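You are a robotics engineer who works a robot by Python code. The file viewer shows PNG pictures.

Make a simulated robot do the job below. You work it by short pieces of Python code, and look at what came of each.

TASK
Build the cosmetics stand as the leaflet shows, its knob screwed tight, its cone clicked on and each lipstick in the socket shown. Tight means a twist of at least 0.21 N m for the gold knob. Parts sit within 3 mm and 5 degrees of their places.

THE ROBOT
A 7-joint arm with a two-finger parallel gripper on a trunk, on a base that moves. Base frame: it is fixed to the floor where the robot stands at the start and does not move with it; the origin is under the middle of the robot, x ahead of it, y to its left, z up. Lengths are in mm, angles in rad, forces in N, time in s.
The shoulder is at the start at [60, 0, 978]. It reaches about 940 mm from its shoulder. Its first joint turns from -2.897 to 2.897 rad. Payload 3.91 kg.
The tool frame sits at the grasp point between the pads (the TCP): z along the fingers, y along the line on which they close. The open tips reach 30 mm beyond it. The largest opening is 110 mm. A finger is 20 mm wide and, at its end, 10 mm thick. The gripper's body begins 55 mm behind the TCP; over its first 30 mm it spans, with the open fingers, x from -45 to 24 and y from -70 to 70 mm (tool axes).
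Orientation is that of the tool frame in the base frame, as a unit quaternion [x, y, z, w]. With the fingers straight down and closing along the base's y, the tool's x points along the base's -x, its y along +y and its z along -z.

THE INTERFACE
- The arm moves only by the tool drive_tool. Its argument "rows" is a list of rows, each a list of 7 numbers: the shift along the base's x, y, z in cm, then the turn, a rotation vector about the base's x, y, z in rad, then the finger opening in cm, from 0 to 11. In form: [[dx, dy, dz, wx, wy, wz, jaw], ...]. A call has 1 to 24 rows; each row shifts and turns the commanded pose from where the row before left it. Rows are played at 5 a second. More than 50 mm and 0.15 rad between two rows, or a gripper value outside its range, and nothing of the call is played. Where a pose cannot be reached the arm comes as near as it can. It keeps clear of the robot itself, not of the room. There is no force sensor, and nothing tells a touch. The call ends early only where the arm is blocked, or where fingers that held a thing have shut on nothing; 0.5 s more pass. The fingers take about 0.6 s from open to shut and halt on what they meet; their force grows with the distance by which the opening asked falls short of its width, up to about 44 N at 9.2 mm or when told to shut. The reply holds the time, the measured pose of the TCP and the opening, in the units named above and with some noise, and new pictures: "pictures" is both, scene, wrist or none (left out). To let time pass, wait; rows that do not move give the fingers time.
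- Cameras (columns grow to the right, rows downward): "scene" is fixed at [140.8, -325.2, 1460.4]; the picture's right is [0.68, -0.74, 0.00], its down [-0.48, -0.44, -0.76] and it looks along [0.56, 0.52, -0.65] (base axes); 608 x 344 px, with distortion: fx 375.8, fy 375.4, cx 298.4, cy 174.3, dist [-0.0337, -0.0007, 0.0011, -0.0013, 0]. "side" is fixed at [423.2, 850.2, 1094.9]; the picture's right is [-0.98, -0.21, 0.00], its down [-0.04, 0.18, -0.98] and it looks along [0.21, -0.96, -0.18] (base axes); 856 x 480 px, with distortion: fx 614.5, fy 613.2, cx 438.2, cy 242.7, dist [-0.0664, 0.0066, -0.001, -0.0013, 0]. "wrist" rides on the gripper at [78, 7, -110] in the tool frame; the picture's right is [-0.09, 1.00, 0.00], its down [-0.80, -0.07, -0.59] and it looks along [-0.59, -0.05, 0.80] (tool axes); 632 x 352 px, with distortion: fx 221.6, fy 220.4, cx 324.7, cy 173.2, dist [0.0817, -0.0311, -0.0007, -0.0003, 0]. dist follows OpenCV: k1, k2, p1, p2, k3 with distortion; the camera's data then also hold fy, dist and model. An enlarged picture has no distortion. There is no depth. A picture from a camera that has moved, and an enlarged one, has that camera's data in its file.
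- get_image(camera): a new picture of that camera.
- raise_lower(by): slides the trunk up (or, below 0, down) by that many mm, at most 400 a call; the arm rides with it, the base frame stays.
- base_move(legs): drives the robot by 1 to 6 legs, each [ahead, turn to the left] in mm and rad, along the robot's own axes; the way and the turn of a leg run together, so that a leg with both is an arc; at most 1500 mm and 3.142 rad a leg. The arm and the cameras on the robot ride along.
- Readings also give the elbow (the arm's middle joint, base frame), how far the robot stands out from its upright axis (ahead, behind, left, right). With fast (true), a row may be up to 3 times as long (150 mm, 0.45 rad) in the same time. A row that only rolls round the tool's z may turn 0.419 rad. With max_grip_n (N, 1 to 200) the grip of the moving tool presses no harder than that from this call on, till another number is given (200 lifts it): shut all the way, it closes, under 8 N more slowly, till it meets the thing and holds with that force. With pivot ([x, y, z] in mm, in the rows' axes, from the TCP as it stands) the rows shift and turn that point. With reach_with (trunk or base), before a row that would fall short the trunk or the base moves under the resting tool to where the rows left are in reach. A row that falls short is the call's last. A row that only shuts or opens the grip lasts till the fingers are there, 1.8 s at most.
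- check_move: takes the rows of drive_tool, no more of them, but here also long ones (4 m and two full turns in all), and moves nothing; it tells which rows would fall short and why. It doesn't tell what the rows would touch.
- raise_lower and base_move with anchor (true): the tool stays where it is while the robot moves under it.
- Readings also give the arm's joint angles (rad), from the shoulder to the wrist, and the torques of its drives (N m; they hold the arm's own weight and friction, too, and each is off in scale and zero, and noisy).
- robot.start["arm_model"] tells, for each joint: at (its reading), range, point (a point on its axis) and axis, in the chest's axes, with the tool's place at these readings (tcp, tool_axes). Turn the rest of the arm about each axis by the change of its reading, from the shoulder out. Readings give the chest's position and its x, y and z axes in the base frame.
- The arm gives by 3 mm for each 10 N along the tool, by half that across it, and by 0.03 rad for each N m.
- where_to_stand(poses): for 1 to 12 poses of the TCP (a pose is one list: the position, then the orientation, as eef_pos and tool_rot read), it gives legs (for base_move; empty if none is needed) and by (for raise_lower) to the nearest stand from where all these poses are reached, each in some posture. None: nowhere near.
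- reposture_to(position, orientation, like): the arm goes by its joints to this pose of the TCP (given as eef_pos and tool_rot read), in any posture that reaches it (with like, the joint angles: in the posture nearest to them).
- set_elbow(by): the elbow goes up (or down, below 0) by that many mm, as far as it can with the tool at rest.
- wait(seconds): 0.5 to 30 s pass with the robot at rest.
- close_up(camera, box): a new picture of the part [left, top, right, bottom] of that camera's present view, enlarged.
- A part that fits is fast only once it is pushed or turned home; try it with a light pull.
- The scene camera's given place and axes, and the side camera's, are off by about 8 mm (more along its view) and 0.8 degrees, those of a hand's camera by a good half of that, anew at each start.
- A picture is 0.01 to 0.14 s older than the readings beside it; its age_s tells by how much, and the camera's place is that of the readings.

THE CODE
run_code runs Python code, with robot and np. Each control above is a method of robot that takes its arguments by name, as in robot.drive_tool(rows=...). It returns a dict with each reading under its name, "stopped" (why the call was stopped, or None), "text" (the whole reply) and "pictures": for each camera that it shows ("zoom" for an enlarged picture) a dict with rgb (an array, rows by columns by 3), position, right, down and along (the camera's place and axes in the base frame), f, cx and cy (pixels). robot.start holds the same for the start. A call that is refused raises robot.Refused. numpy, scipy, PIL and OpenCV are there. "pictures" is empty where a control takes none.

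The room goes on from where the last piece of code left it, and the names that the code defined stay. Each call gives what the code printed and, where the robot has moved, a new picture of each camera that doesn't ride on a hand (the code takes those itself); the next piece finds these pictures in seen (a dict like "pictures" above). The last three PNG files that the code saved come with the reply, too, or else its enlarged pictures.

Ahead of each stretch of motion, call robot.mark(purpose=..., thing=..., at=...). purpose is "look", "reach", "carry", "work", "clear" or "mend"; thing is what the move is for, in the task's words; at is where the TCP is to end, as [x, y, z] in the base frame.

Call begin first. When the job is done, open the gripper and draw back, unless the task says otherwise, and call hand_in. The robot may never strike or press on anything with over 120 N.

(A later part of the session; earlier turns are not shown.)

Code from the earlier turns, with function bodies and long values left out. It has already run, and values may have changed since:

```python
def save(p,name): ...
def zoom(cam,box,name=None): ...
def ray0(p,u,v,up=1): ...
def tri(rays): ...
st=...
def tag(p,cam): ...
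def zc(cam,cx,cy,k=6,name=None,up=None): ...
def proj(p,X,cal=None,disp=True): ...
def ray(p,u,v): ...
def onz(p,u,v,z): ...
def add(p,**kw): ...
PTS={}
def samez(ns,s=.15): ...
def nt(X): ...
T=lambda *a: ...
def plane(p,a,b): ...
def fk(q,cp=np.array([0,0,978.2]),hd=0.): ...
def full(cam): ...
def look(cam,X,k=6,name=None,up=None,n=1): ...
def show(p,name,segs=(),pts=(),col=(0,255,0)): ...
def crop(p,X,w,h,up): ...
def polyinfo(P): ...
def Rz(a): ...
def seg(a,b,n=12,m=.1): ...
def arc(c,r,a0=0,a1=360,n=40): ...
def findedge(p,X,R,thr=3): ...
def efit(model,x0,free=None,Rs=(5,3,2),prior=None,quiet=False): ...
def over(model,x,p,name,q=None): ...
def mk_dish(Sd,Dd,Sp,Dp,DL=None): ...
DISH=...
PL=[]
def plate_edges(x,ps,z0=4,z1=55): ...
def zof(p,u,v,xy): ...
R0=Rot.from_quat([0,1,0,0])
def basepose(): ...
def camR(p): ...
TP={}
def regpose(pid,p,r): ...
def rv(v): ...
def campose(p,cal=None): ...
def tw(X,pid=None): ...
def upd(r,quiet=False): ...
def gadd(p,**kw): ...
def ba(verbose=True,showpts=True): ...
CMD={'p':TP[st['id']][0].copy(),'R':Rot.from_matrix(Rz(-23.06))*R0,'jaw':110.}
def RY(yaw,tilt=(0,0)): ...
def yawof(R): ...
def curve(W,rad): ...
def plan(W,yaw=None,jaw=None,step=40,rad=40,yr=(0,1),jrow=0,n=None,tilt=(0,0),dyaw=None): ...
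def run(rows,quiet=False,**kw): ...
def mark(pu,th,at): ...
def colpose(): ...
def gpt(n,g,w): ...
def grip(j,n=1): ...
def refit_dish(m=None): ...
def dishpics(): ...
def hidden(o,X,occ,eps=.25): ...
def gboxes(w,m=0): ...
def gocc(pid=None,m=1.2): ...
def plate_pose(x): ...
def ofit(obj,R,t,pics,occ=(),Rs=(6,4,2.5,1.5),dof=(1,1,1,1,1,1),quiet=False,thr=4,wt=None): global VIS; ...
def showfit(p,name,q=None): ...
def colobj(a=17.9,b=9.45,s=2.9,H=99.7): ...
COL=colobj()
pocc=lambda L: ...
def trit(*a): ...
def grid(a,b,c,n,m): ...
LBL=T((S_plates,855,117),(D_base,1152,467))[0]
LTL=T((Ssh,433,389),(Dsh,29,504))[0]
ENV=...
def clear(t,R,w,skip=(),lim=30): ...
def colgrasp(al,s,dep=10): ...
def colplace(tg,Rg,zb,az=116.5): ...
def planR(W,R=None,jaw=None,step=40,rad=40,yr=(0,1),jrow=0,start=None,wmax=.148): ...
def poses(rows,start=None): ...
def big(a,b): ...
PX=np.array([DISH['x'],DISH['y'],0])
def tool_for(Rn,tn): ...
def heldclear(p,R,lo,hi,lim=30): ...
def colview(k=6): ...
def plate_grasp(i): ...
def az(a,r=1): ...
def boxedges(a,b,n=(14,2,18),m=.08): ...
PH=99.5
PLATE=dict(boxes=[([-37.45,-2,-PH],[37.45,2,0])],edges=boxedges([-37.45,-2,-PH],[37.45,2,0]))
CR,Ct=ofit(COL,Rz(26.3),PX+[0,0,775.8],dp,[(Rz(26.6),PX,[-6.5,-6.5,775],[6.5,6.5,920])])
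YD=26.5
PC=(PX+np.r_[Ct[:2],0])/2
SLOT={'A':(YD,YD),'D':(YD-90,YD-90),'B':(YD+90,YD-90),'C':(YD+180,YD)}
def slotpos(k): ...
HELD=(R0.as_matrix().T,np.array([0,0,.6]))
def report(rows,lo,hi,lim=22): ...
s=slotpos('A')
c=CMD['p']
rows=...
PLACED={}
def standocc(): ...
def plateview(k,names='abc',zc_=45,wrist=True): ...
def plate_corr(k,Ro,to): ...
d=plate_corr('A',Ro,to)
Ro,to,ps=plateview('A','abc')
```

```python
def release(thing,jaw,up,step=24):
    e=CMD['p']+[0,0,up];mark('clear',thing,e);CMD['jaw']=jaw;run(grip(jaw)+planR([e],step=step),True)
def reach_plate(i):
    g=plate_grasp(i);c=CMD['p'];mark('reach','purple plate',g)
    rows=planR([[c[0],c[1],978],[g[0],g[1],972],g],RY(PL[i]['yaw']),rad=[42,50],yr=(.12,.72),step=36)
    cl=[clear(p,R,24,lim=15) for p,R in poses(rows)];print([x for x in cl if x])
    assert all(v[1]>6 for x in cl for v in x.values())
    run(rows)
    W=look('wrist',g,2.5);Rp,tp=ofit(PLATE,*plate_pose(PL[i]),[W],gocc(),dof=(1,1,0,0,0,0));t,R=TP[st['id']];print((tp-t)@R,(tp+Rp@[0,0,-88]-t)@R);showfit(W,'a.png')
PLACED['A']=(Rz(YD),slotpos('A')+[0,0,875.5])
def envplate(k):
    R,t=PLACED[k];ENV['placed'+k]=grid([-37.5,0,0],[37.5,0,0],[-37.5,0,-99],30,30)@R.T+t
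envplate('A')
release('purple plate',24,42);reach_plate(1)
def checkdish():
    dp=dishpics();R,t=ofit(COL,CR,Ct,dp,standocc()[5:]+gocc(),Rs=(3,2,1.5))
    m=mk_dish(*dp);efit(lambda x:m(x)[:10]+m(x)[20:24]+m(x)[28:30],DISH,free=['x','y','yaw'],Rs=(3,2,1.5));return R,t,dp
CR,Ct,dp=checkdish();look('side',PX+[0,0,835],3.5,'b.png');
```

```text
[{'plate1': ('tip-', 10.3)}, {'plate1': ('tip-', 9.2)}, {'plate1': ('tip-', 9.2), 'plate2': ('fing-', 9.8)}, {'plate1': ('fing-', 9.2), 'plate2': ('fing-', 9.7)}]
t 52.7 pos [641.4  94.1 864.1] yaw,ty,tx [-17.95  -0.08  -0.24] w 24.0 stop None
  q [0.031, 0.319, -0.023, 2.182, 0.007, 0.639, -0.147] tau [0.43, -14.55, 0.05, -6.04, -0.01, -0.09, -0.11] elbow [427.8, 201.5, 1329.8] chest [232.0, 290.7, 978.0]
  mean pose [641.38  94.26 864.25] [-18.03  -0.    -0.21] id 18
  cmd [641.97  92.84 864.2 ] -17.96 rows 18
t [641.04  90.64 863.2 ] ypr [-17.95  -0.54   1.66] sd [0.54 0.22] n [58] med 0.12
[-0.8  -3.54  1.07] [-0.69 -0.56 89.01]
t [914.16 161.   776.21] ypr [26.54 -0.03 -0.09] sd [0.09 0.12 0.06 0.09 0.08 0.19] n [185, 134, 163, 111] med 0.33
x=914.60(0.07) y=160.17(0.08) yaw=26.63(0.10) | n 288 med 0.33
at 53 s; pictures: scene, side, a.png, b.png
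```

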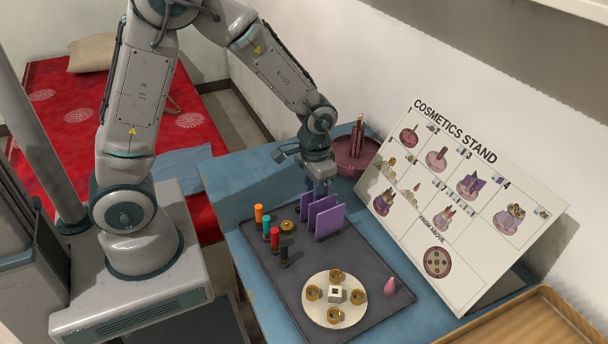

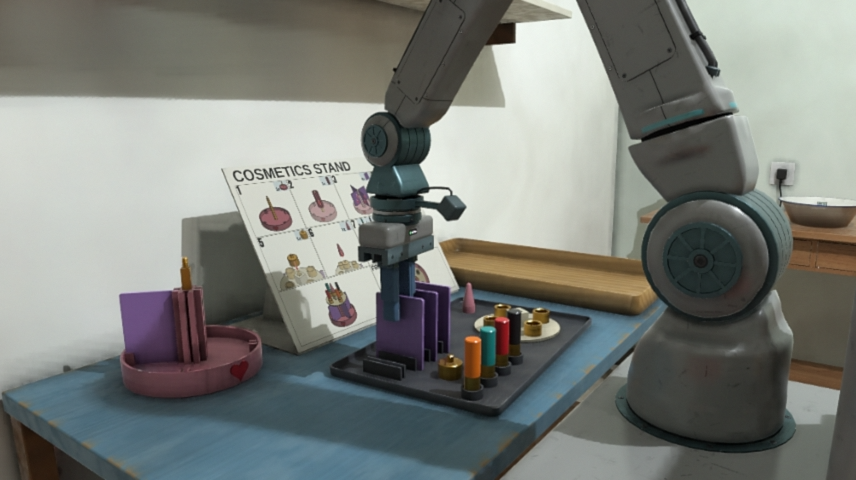

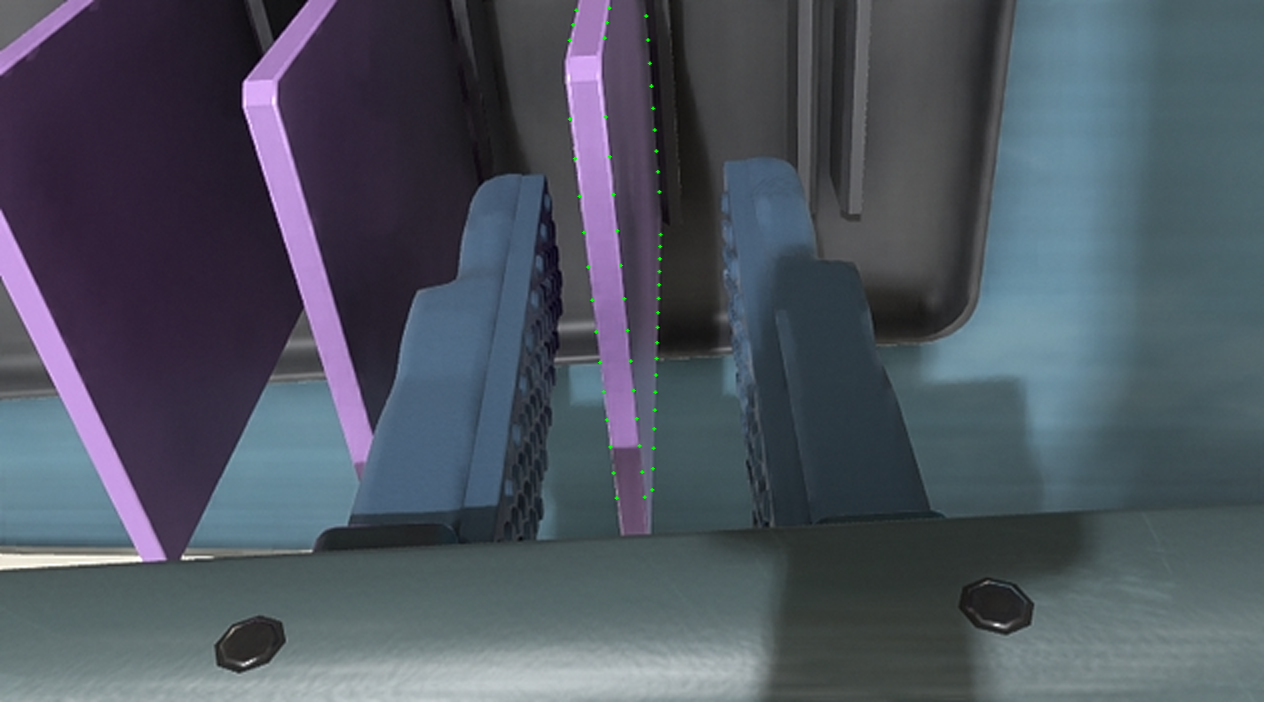

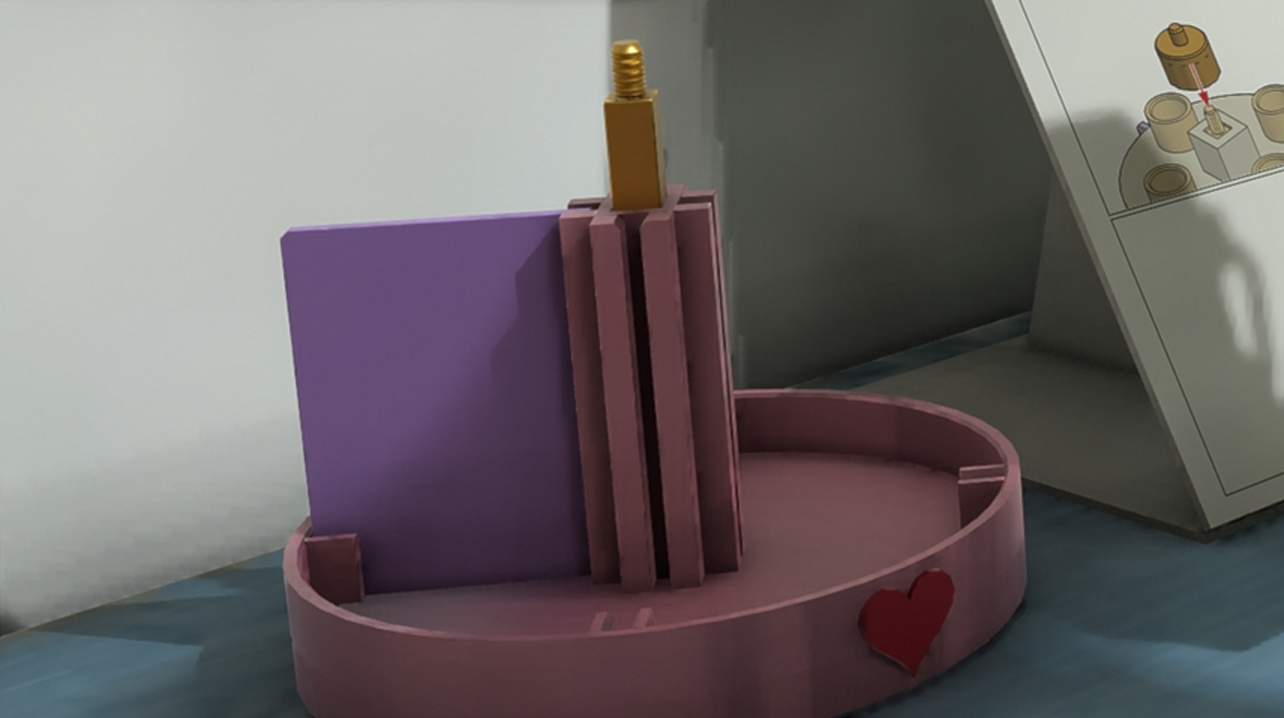

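```python
def grab_plate(i):
    global HELD
    run(grip(0));del ENV['plate%d'%i];HELD=(R0.as_matrix().T,np.array([0,0,1.]))
    W=look('wrist',tw([0,0,30]),2.2);t,R=TP[st['id']];Rp,tp=ofit(PLATE,R@HELD[0],t+R@HELD[1],[W,look('side',tw([0,0,40]),5)],gocc());print('in tool',(tp-t)@R)
grab_plate(1)
c=CMD['p'];s=slotpos('D')
rows=planR([[c[0],c[1],998],[840,128,1003],s+az(YD,-34)+az(YD-90,3)+[0,0,1001],s+az(YD-90,3)+[0,0,997],s+[0,0,982]],RY(YD-90),rad=[75,50,25,12],yr=(.33,.8),step=30)+grip(0)
report(rows,[-37.5,-2,-100],[37.5,2,0],35)
for z in (960,930,900,877): print(z,clear(s+[0,0,z],RY(YD-90).as_matrix(),24,lim=40))
```

```text
t 53.3 pos [641.4  94.1 864.2] yaw,ty,tx [-17.95  -0.19  -0.26] w 3.0 stop None
  q [0.031, 0.319, -0.023, 2.182, 0.009, 0.639, -0.147] tau [0.1, -13.98, 0.15, -5.96, -0.03, 0.03, -0.06] elbow [427.8, 201.5, 1329.8] chest [232.1, 290.7, 978.0]
  mean pose [641.4   94.27 864.37] [-18.03  -0.07  -0.21] id 19
  cmd [641.97  92.84 864.2 ] -17.96 rows 1
t [642.07  93.98 863.44] ypr [-17.98   0.01  -0.34] sd [0.14 0.16 0.2  0.15 0.15 0.14] n [55, 75] med 0.14
in tool [-0.72 -0.07  0.93]
0 [641.97  92.84 866.43] {'plate2': ('fing-', 20.3)} {'plate2': 33.4}
1 [641.97  92.84 875.43] {'plate2': ('fing-', 22.2)} {'plate2': 33.8}
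2 [641.97  92.84 891.79] {'plate2': ('tip-', 27.2)} {'plate2': 34.3}
3 [641.97  92.84 914.62] {'plate2': ('tip-', 34.5)} {}
14 [ 900.65  104.6  1000.94] {} {'column': 30.0}
15 [922.76 107.81 998.9 ] {'wall': ('wrist', 24.0)} {'post': 19.2, 'column': 22.8}
16 [935.2  115.02 992.73] {'wall': ('wrist', 15.4)} {'post': 13.0, 'column': 16.3, 'placedA': 23.2}
17 [936.05 117.3  984.19] {'wall': ('wrist', 15.5)} {'post': 11.3, 'column': 8.3, 'placedA': 16.1}
18 [935.85 117.69 982.  ] {'wall': ('wrist', 15.8)} {'post': 10.9, 'column': 6.4, 'placedA': 14.8}
19 [935.85 117.69 982.  ] {'wall': ('wrist', 15.8)} {'post': 10.9, 'column': 6.4, 'placedA': 14.8}
20 every row is in reach
960 {'wall': ('wrist', 15.8)}
930 {'leaflet': ('body', 39.5), 'post': ('fing-', 39.3), 'wall': ('wrist', 15.8), 'column': ('tip-', 31.7)}
900 {'leaflet': ('body', 31.7), 'post': ('fing-', 38.5), 'wall': ('wrist', 15.8), 'column': ('tip-', 19.8), 'placedA': ('tip+', 37.7)}
877 {'leaflet': ('wrist', 28.9), 'post': ('body', 27.4), 'wall': ('wrist', 15.8), 'column': ('fing-', 19.0), 'placedA': ('fing+', 36.7)}
at 53 s; pictures: scene, side, 246_zoom.png, 248_zoom.png
```

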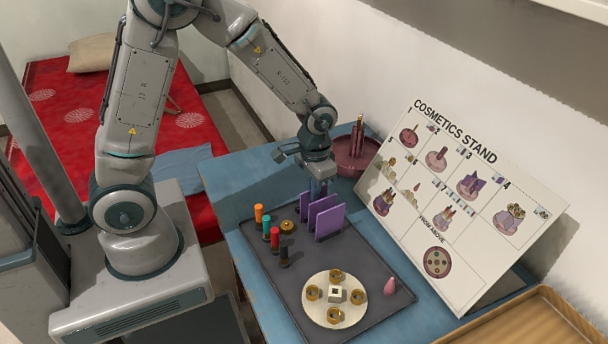

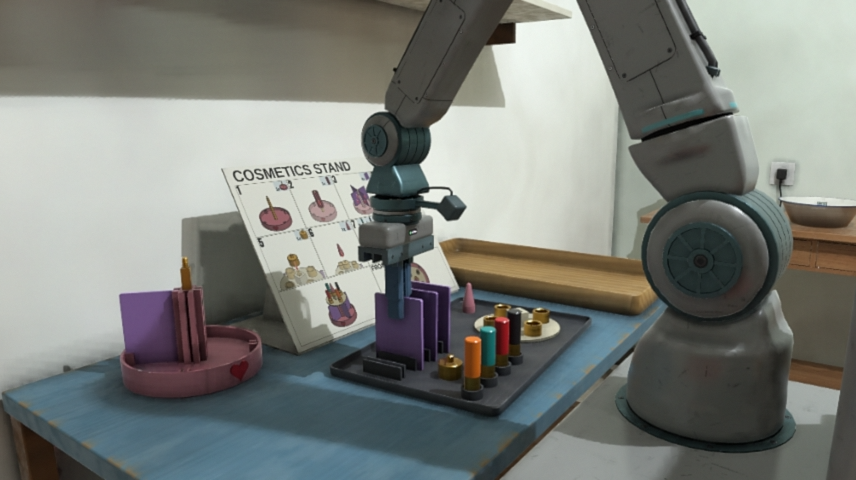

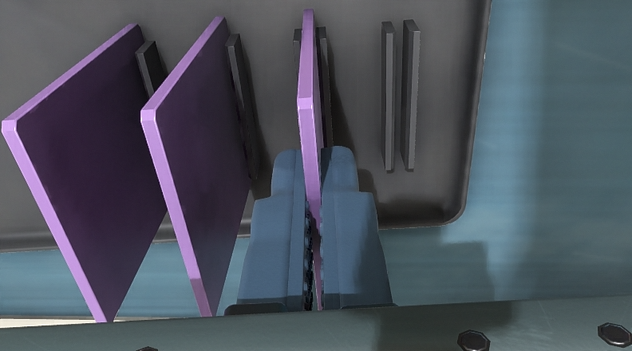

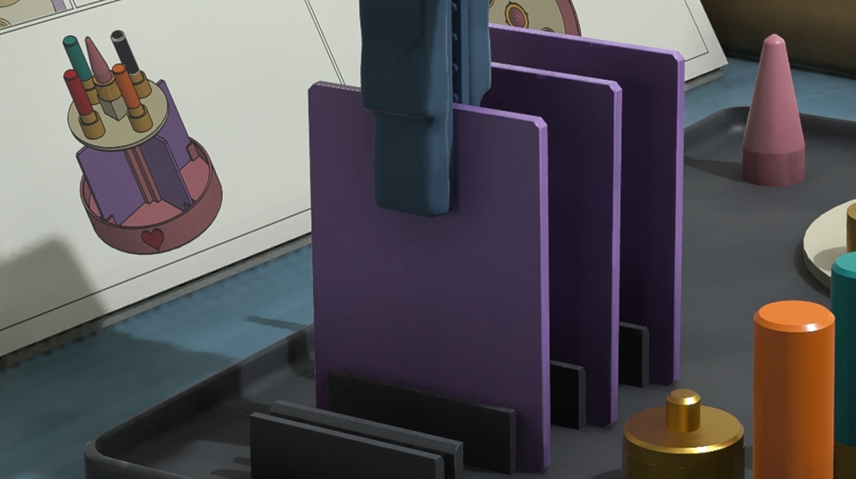

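```python
e1=(PTS['lf_TR']-LTL);e2=LTL-LBL;l1,l2=np.linalg.norm(e1),np.linalg.norm(e2);e2=e2/l2;e1=e1-e2*(e1@e2);e1/=np.linalg.norm(e1)
LEAF=(np.stack([e1,e2,np.cross(e1,e2)],1),LBL,[-2,-2,-4],[l1,l2+2,4])
_standocc=standocc
def standocc(): return _standocc()+[LEAF]
mark('carry','purple plate',s+[0,0,876]);r=run(rows)
Ro,to,ps=plateview('D')
```

```text
t 57.5 pos [936.4 118.9 981.4] yaw,ty,tx [-63.6    0.22  -0.13] w 3.0 stop None
  q [-0.213, 0.873, -0.091, 0.829, 0.066, 1.445, 0.855] tau [-0.08, -25.85, -0.33, -8.66, -0.01, 0.09, -0.13] elbow [593.7, 202.9, 1191.9] chest [232.1, 290.7, 978.0]
  mean pose [936.31 118.34 981.65] [-63.61   0.27  -0.13] id 20
  cmd [935.85 117.69 982.  ] -63.5 rows 20
t [936.07 117.49 980.52] ypr [-63.73  -0.02   0.22] sd [0.17 0.18 0.13 0.18 0.14 0.15] n [80, 47] med 0.17
   in-bot [ 10.7    0.45 881.15]
   out-bot [ 85.59   0.15 880.9 ]
   in-top [ 11.02   0.25 980.65]
   out-top [ 85.92  -0.04 980.4 ]
   in tool [-0.65 -0.59  1.13]
at 58 s; pictures: scene, side, a.png, b.png, c.png
```

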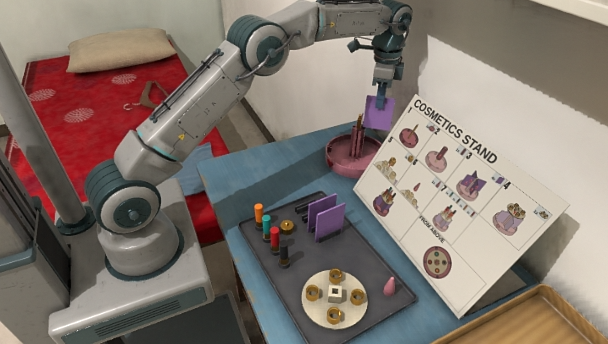

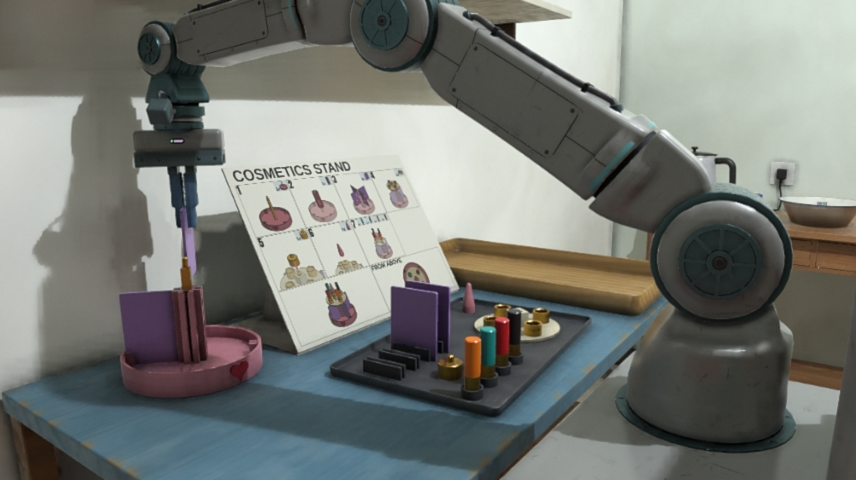

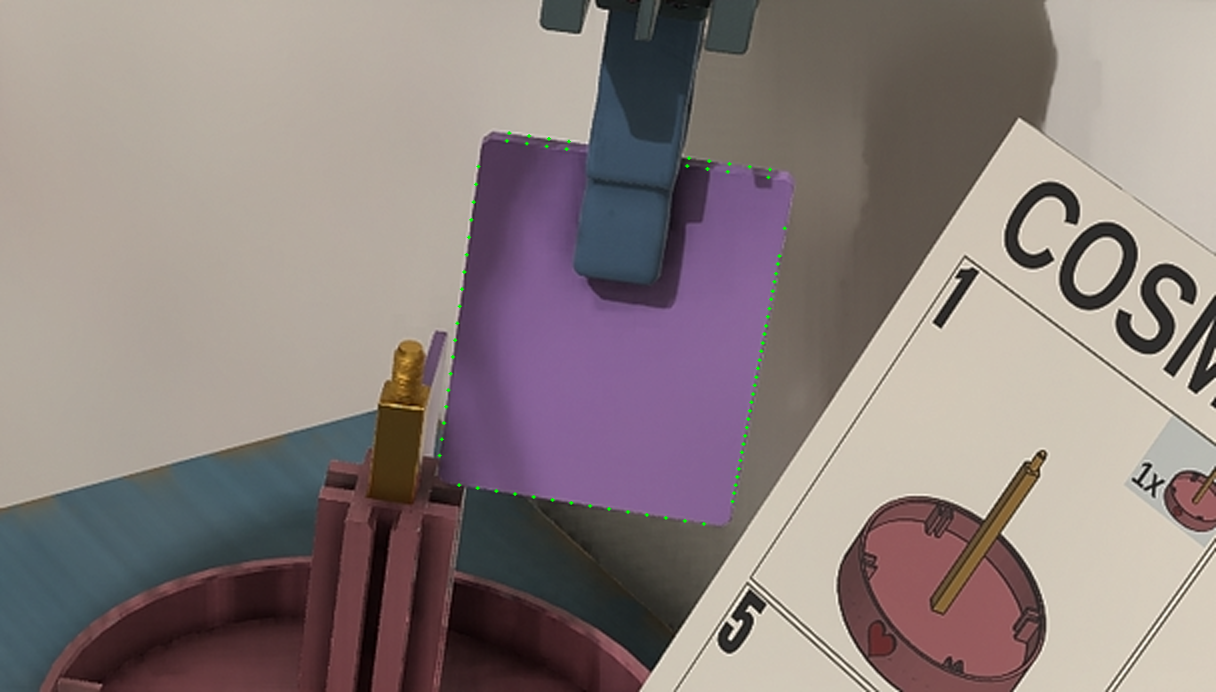

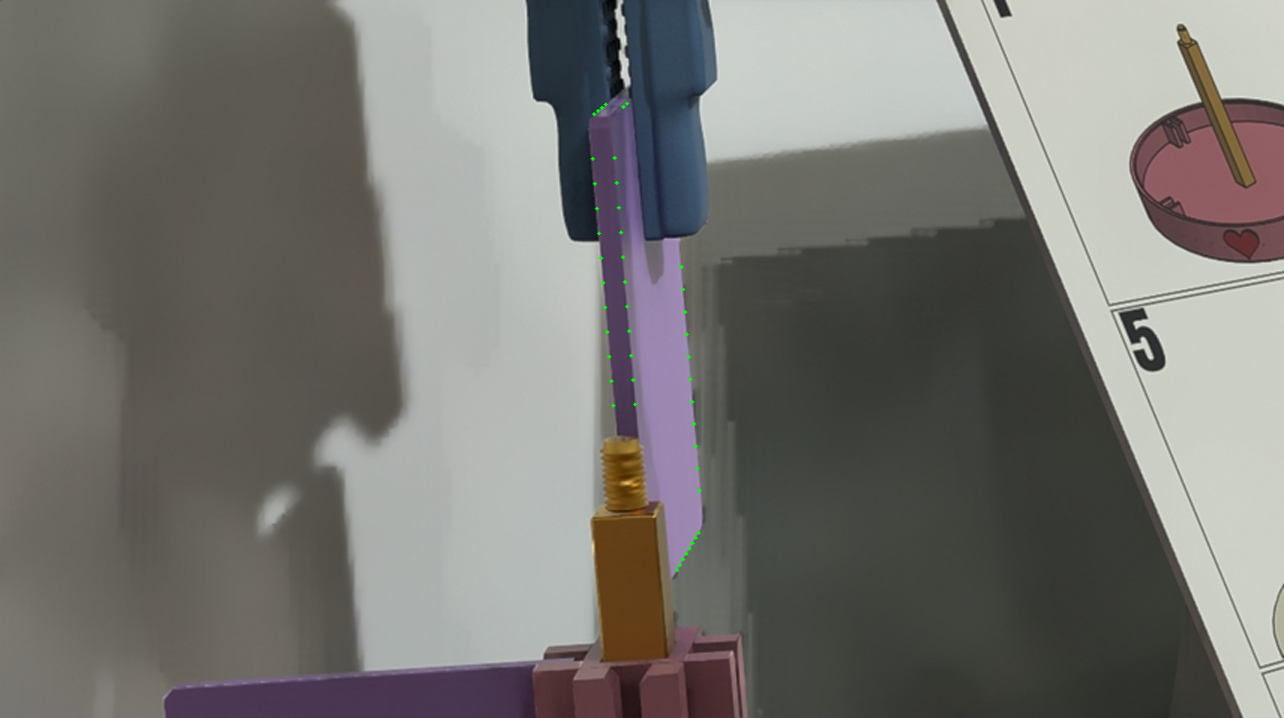

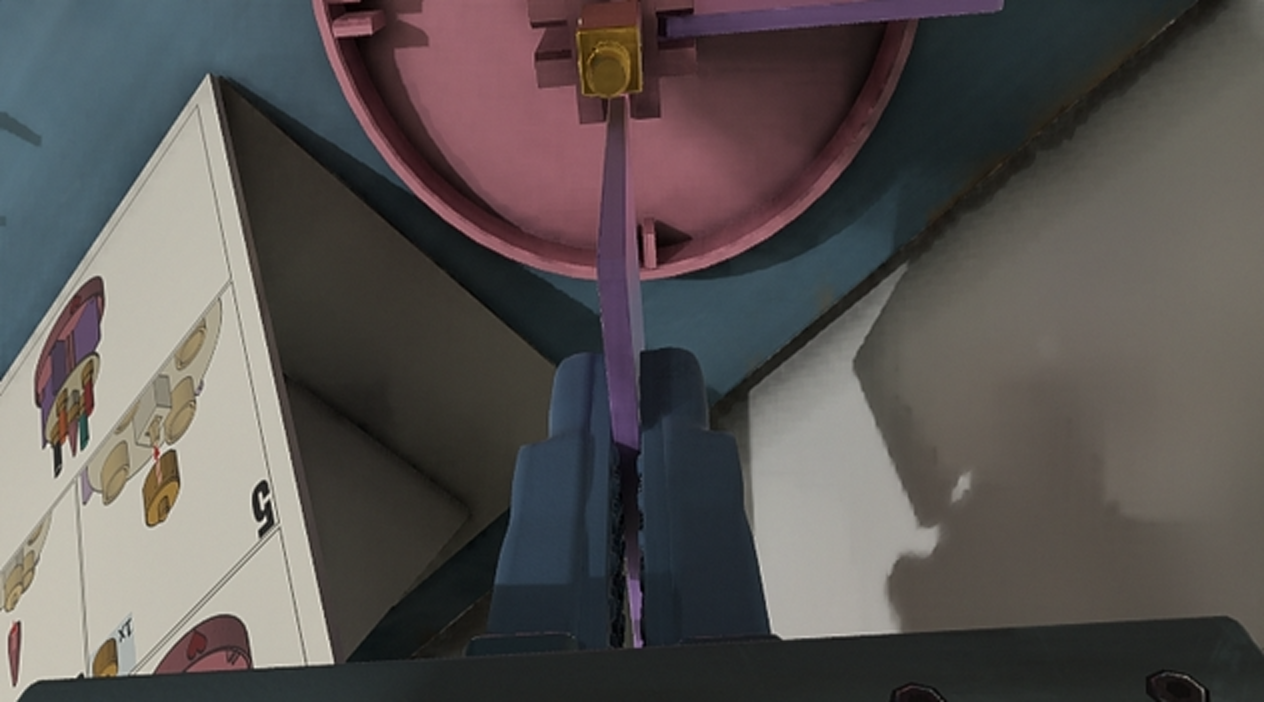

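```python
def plate_down(to,d=(0,0,0)):
    D=to[2]-875.7;w=np.array([3,6,10,14,15,15,13,9,7,6,4.5,2.3]);w=w/w.sum()*D
    rows=[[0,0,-x/10,0,0,0,0] for x in w];rows[0][:2]=[d[0]/10,d[1]/10];return run([list(map(float,q)) for q in rows])
r=plate_down(to)
Ro,to,ps=plateview('D')
```

```text
t 60.3 pos [936.6 117.8 875. ] yaw,ty,tx [-63.6    0.28  -0.23] w 3.0 stop None
  q [-0.22, 0.932, -0.087, 1.016, 0.072, 1.199, 0.848] tau [0.27, -25.98, 0.14, -8.85, 0.14, 0.09, -0.1] elbow [607.8, 203.6, 1173.2] chest [232.1, 290.8, 978.0]
  mean pose [936.34 118.55 876.04] [-63.57   0.29  -0.21] id 21
  cmd [935.85 117.69 877.18] -63.5 rows 12
t [931.27 116.17 879.03] ypr [-64.78  -0.77  -0.28] sd [15.25 30.36  4.1   9.59  4.86 16.7 ] n [22, 1] med 0.05
   in-bot [ 11.1   -2.97 779.17]
   out-bot [ 85.98  -4.64 779.92]
   in-top [ 10.08  -3.95 878.66]
   out-top [ 84.96  -5.62 879.41]
   in tool [ 0.12 -5.62 -2.96]
at 60 s; pictures: scene, side, a.png, b.png, c.png
```

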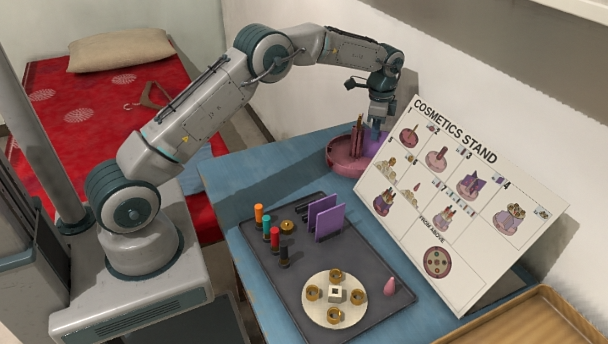

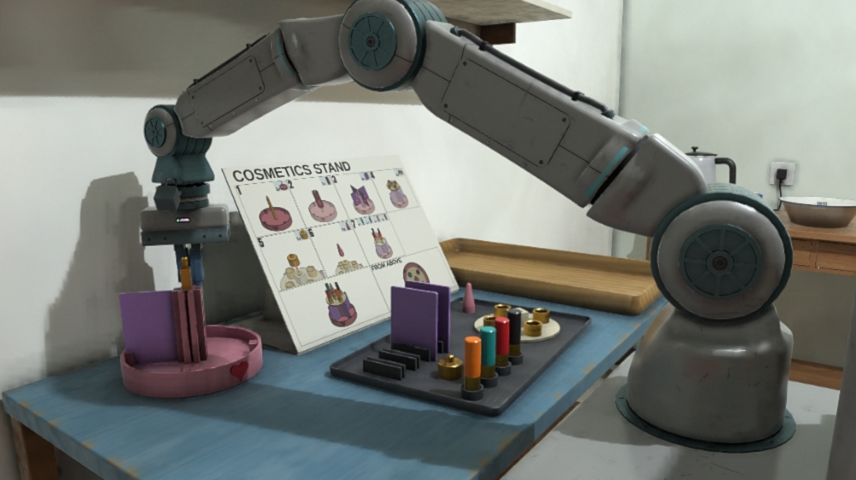

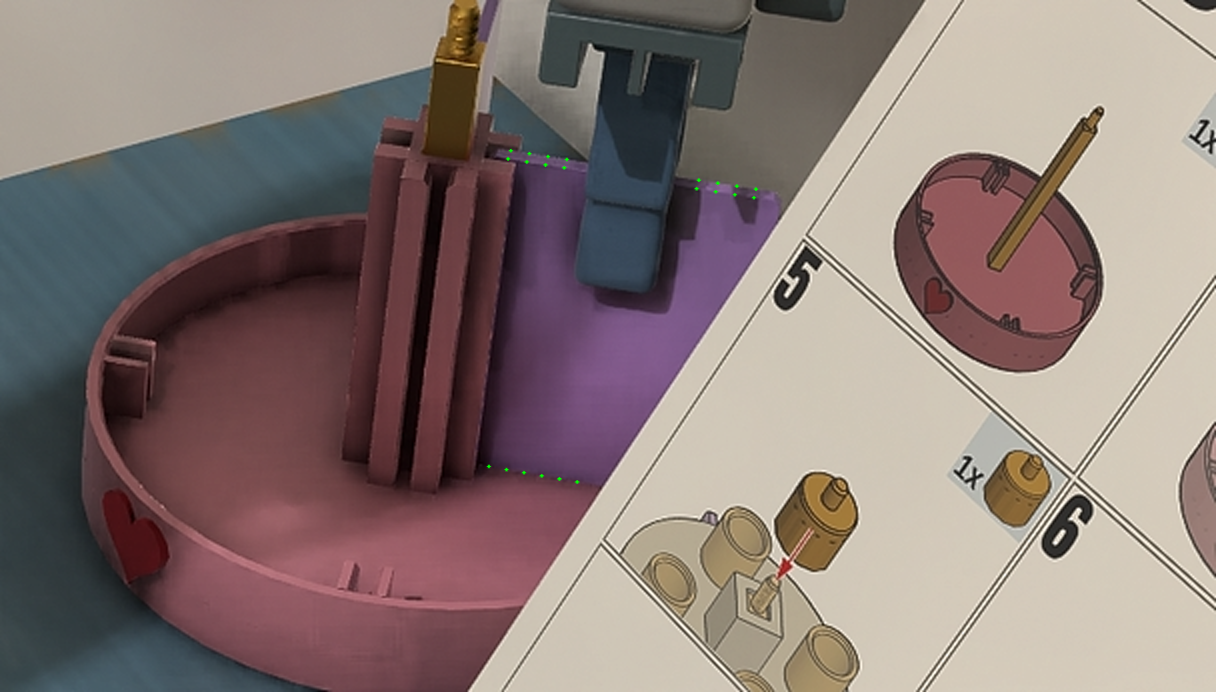

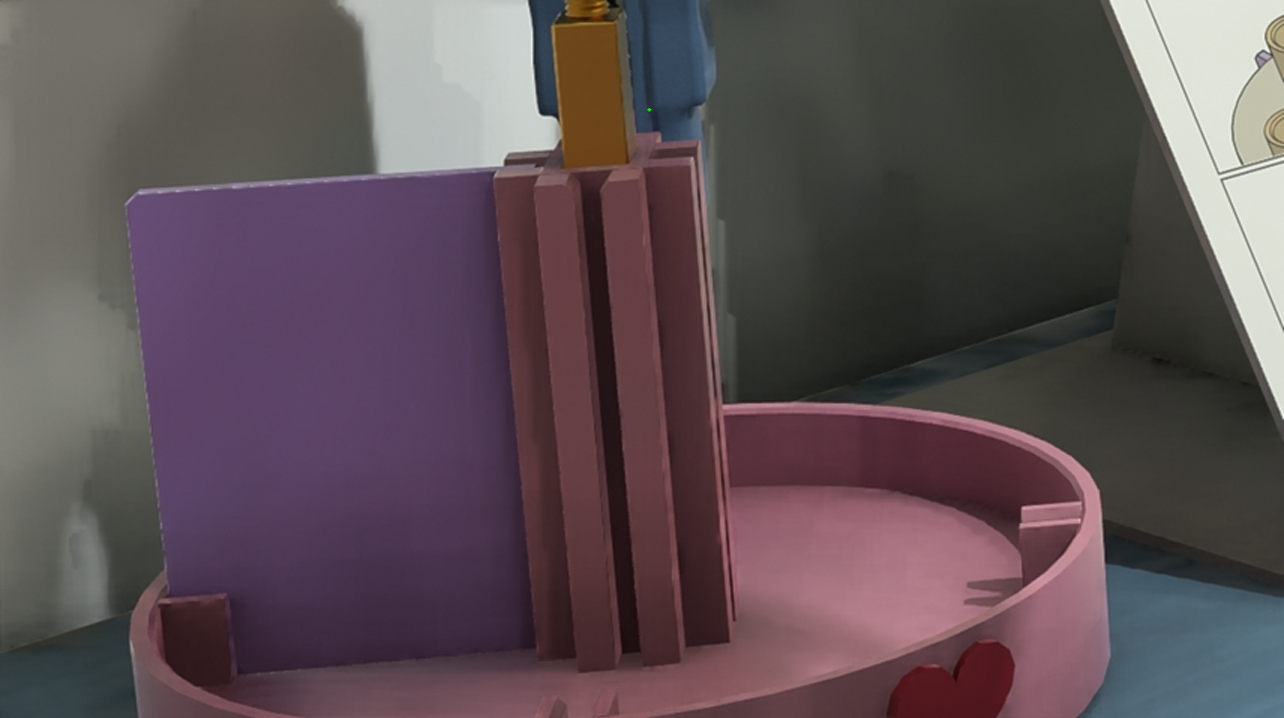

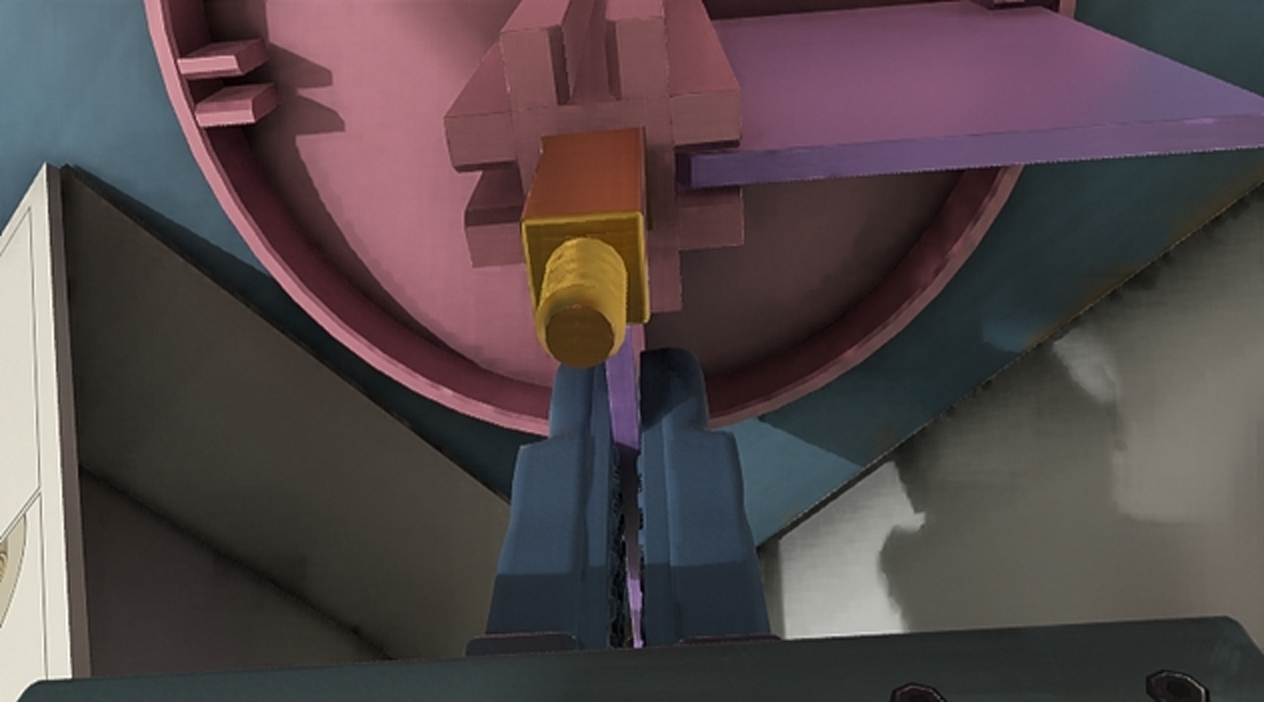

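```python
PLACED['D']=(Rz(YD-90),slotpos('D')+[0,0,875.5]);envplate('D')
release('purple plate',24,48)
Wd=look('wrist',PC+az(YD-90,60)+[0,0,830],3,'c.png')
reach_plate(2)
CR,Ct,dp=checkdish();look('scene',PX+[0,0,835],4.5,'b.png');
```

```text
[{'plate2': ('tip-', 11.5)}, {'plate2': ('tip-', 9.1)}, {'plate2': ('tip-', 9.1), 'plate3': ('fing-', 9.9)}, {'plate2': ('fing-', 9.1), 'plate3': ('fing-', 9.8)}]
t 65.2 pos [632.4  58.2 863.5] yaw,ty,tx [-18.06   0.05  -0.34] w 24.0 stop None
  q [0.126, 0.337, -0.016, 2.157, 0.0, 0.644, -0.227] tau [-0.53, -14.81, 0.06, -5.92, -0.06, -0.06, -0.04] elbow [425.4, 185.8, 1325.0] chest [232.1, 290.7, 978.0]
  mean pose [631.43  58.56 863.13] [-18.06   0.07  -0.32] id 23
  cmd [630.92  58.66 864.23] -17.92 rows 17
t [630.21  55.46 863.23] ypr [-17.91  -0.56   1.73] sd [0.54 0.23] n [58] med 0.16
[ 0.2  -3.32 -0.08] [ 0.26 -0.01 87.86]
t [914.45 160.73 776.17] ypr [27.13 -0.1  -0.15] sd [0.09 0.12 0.06 0.09 0.08 0.18] n [176, 132, 148, 115] med 0.33
x=914.63(0.10) y=160.10(0.08) yaw=26.58(0.10) | n 202 med 0.27
at 65 s; pictures: scene, side, c.png, a.png, b.png
```

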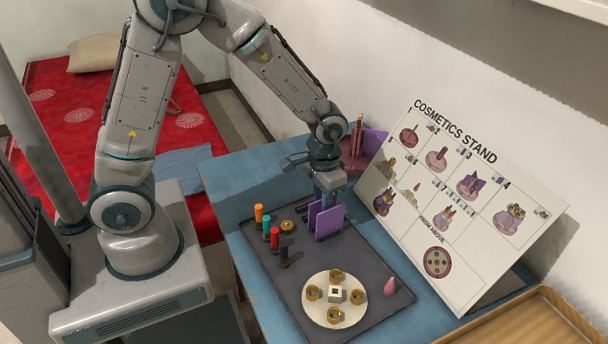

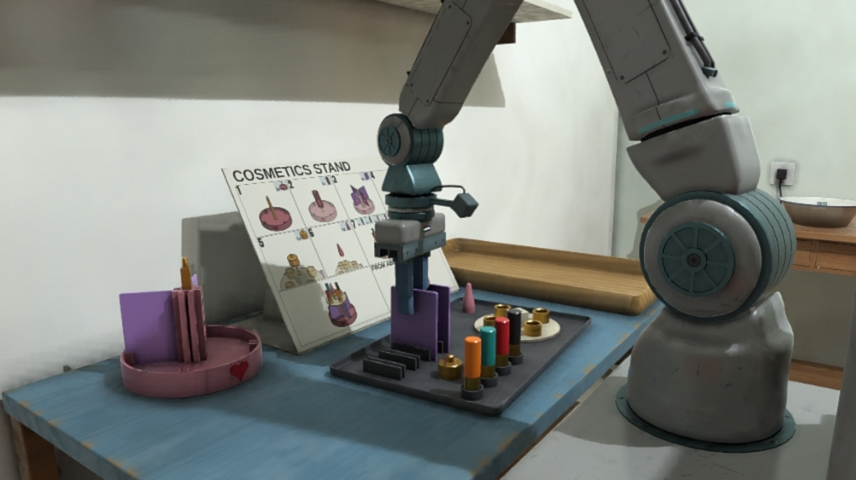

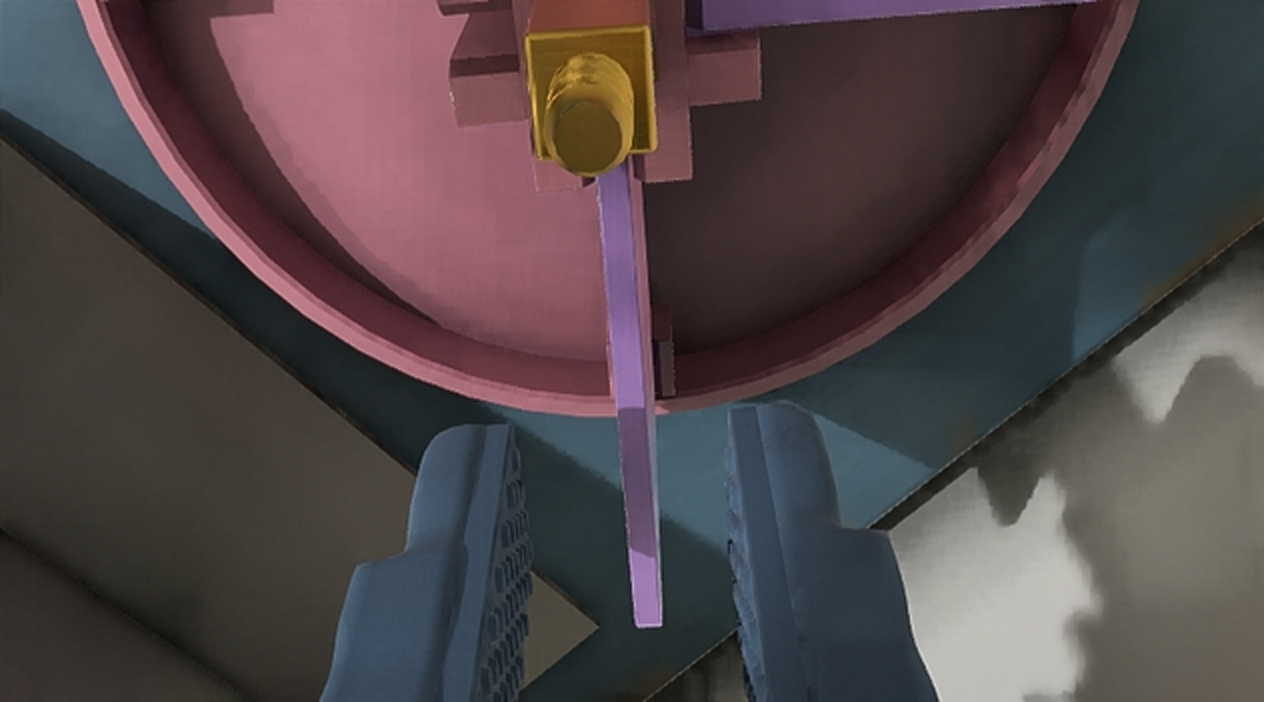

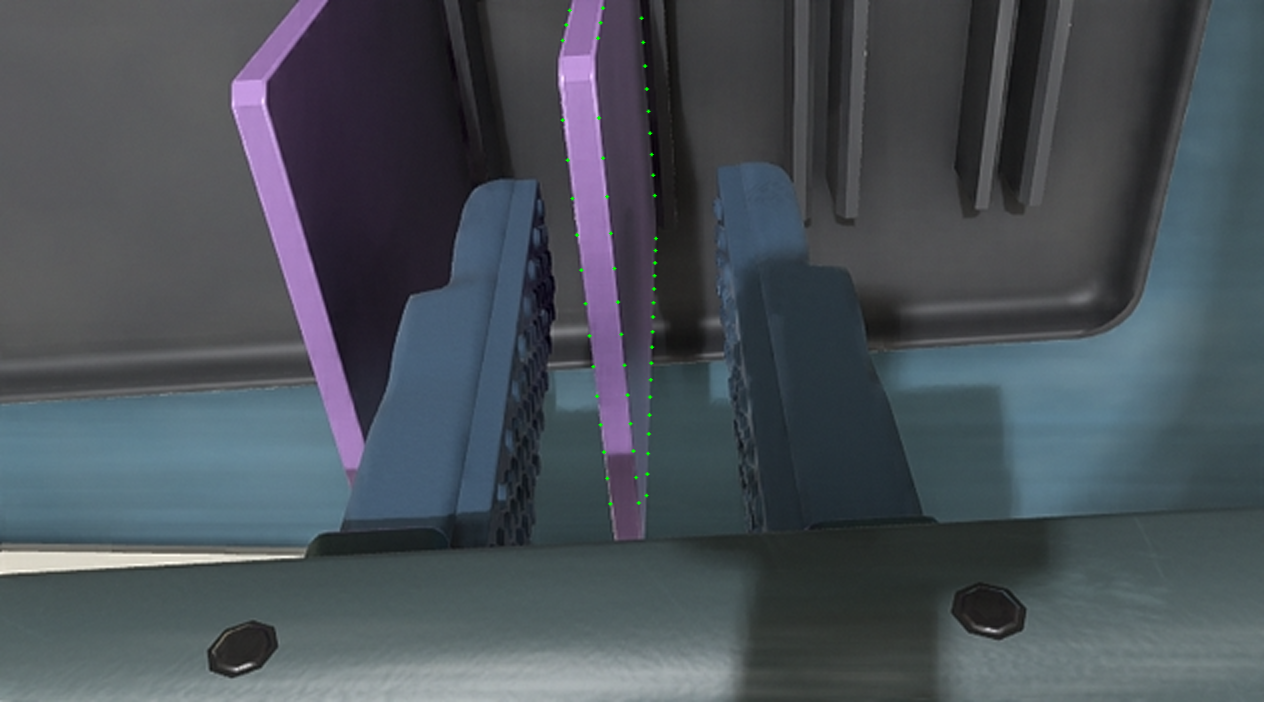

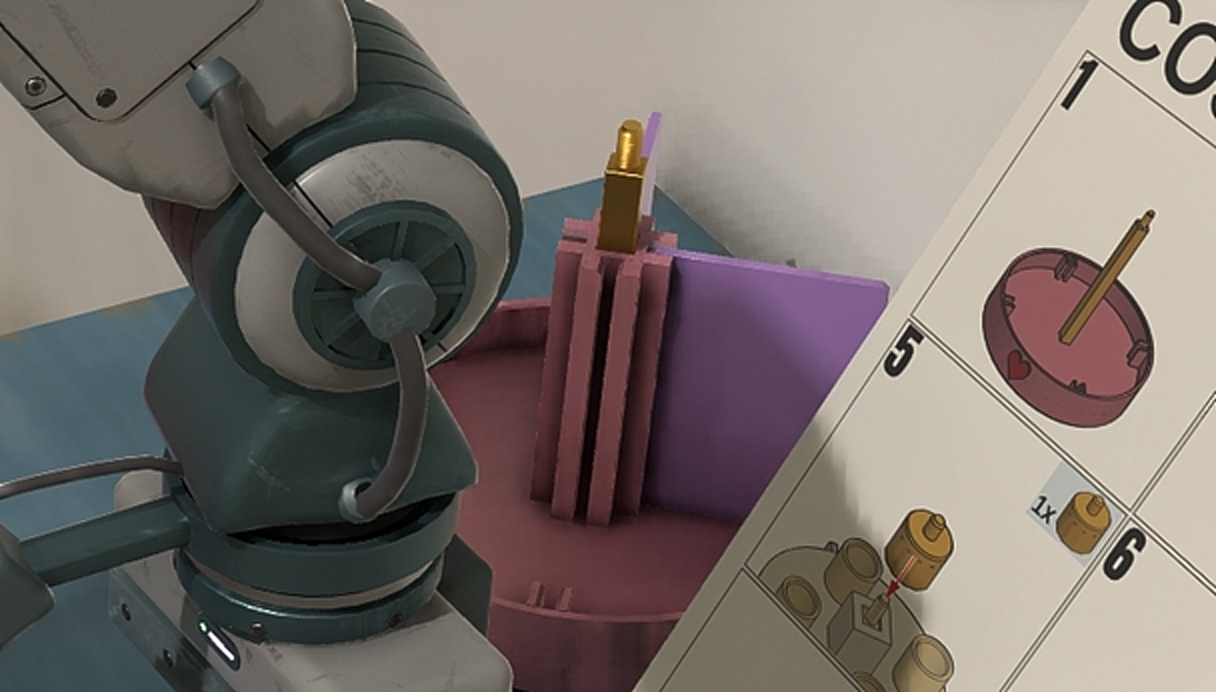

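```python
grab_plate(2)
def safe(rows,lo,hi,skip=(),m=5.5):
    mn={}
    for (p,R),q in zip(poses(rows),rows):
        for k,v in clear(p,R,max(q[6]*10,st['w'])).items(): mn['g:'+k]=min(mn.get('g:'+k,99),v[1])
        if lo is not None:
            for k,v in heldclear(p,R,lo,hi).items(): mn['h:'+k]=min(mn.get('h:'+k,99),v)
    txt=robot.check_move(rows=rows[:24])['text'];print(len(rows),mn,txt)
    assert all(v>m for k,v in mn.items() if k not in skip) and txt.startswith('every row')
c=CMD['p'];s=slotpos('B')
rows=planR([[c[0],c[1],998],s+az(YD,-45)+az(YD+90,6)+[0,0,1001],s+az(YD+90,3)+[0,0,997],s+[0,0,982]],RY(YD-90+.1),rad=[75,30,12],yr=(.33,.85),step=30)+grip(0)
safe(rows,[-37.5,-2,-100],[37.5,2,0],m=5)
mark('carry','purple plate',s+[0,0,876]);r=run(rows)
Ro,to,ps=plateview('B')
```

```text
t 65.8 pos [632.7  58.8 863.8] yaw,ty,tx [-18.06   0.05  -0.34] w 2.7 stop None
  q [0.124, 0.335, -0.016, 2.157, 0.0, 0.648, -0.225] tau [-0.12, -14.44, 0.55, -6.21, 0.02, 0.02, -0.04] elbow [423.8, 186.9, 1322.9] chest [232.1, 290.6, 978.0]
  mean pose [632.47  59.35 863.66] [-18.06   0.04  -0.33] id 24
  cmd [630.92  58.66 864.23] -17.92 rows 1
t [631.07  59.73 863.53] ypr [-18.08   0.13  -0.27] sd [0.13 0.16 0.14 0.14 0.13 0.15] n [56, 76] med 0.15
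in tool [ 1.45 -0.08  0.13]
20 {'g:plate3': 20.5, 'h:post': 10.5, 'h:column': 6.3, 'h:placedA': 14.8, 'h:placedD': 22.1} every row is in reach
t 69.9 pos [894.1 204.3 981.3] yaw,ty,tx [-63.6   -0.04  -0.16] w 2.7 stop None
  q [-0.312, 0.665, -0.023, 1.204, 0.012, 1.272, 0.998] tau [-0.13, -22.95, 0.28, -8.49, 0.04, -0.06, -0.04] elbow [549.4, 245.0, 1252.6] chest [232.2, 290.7, 978.0]
  mean pose [894.19 204.97 981.58] [-63.55   0.02  -0.19] id 25
  cmd [892.84 203.96 982.  ] -63.4 rows 20
t [893.33 204.69 981.88] ypr [-63.51   0.12  -0.03] sd [0.18 0.21 0.14 0.21 0.15 0.1 ] n [81, 65] med 0.24
   in-bot [ 11.23  -0.54 882.36]
   out-bot [ 86.13  -0.56 882.4 ]
   in-top [ 11.19  -0.76 981.86]
   out-top [ 86.09  -0.77 981.9 ]
   in tool [ 0.14 -0.89 -0.3 ]
at 70 s; pictures: scene, side, a.png, b.png, c.png
```

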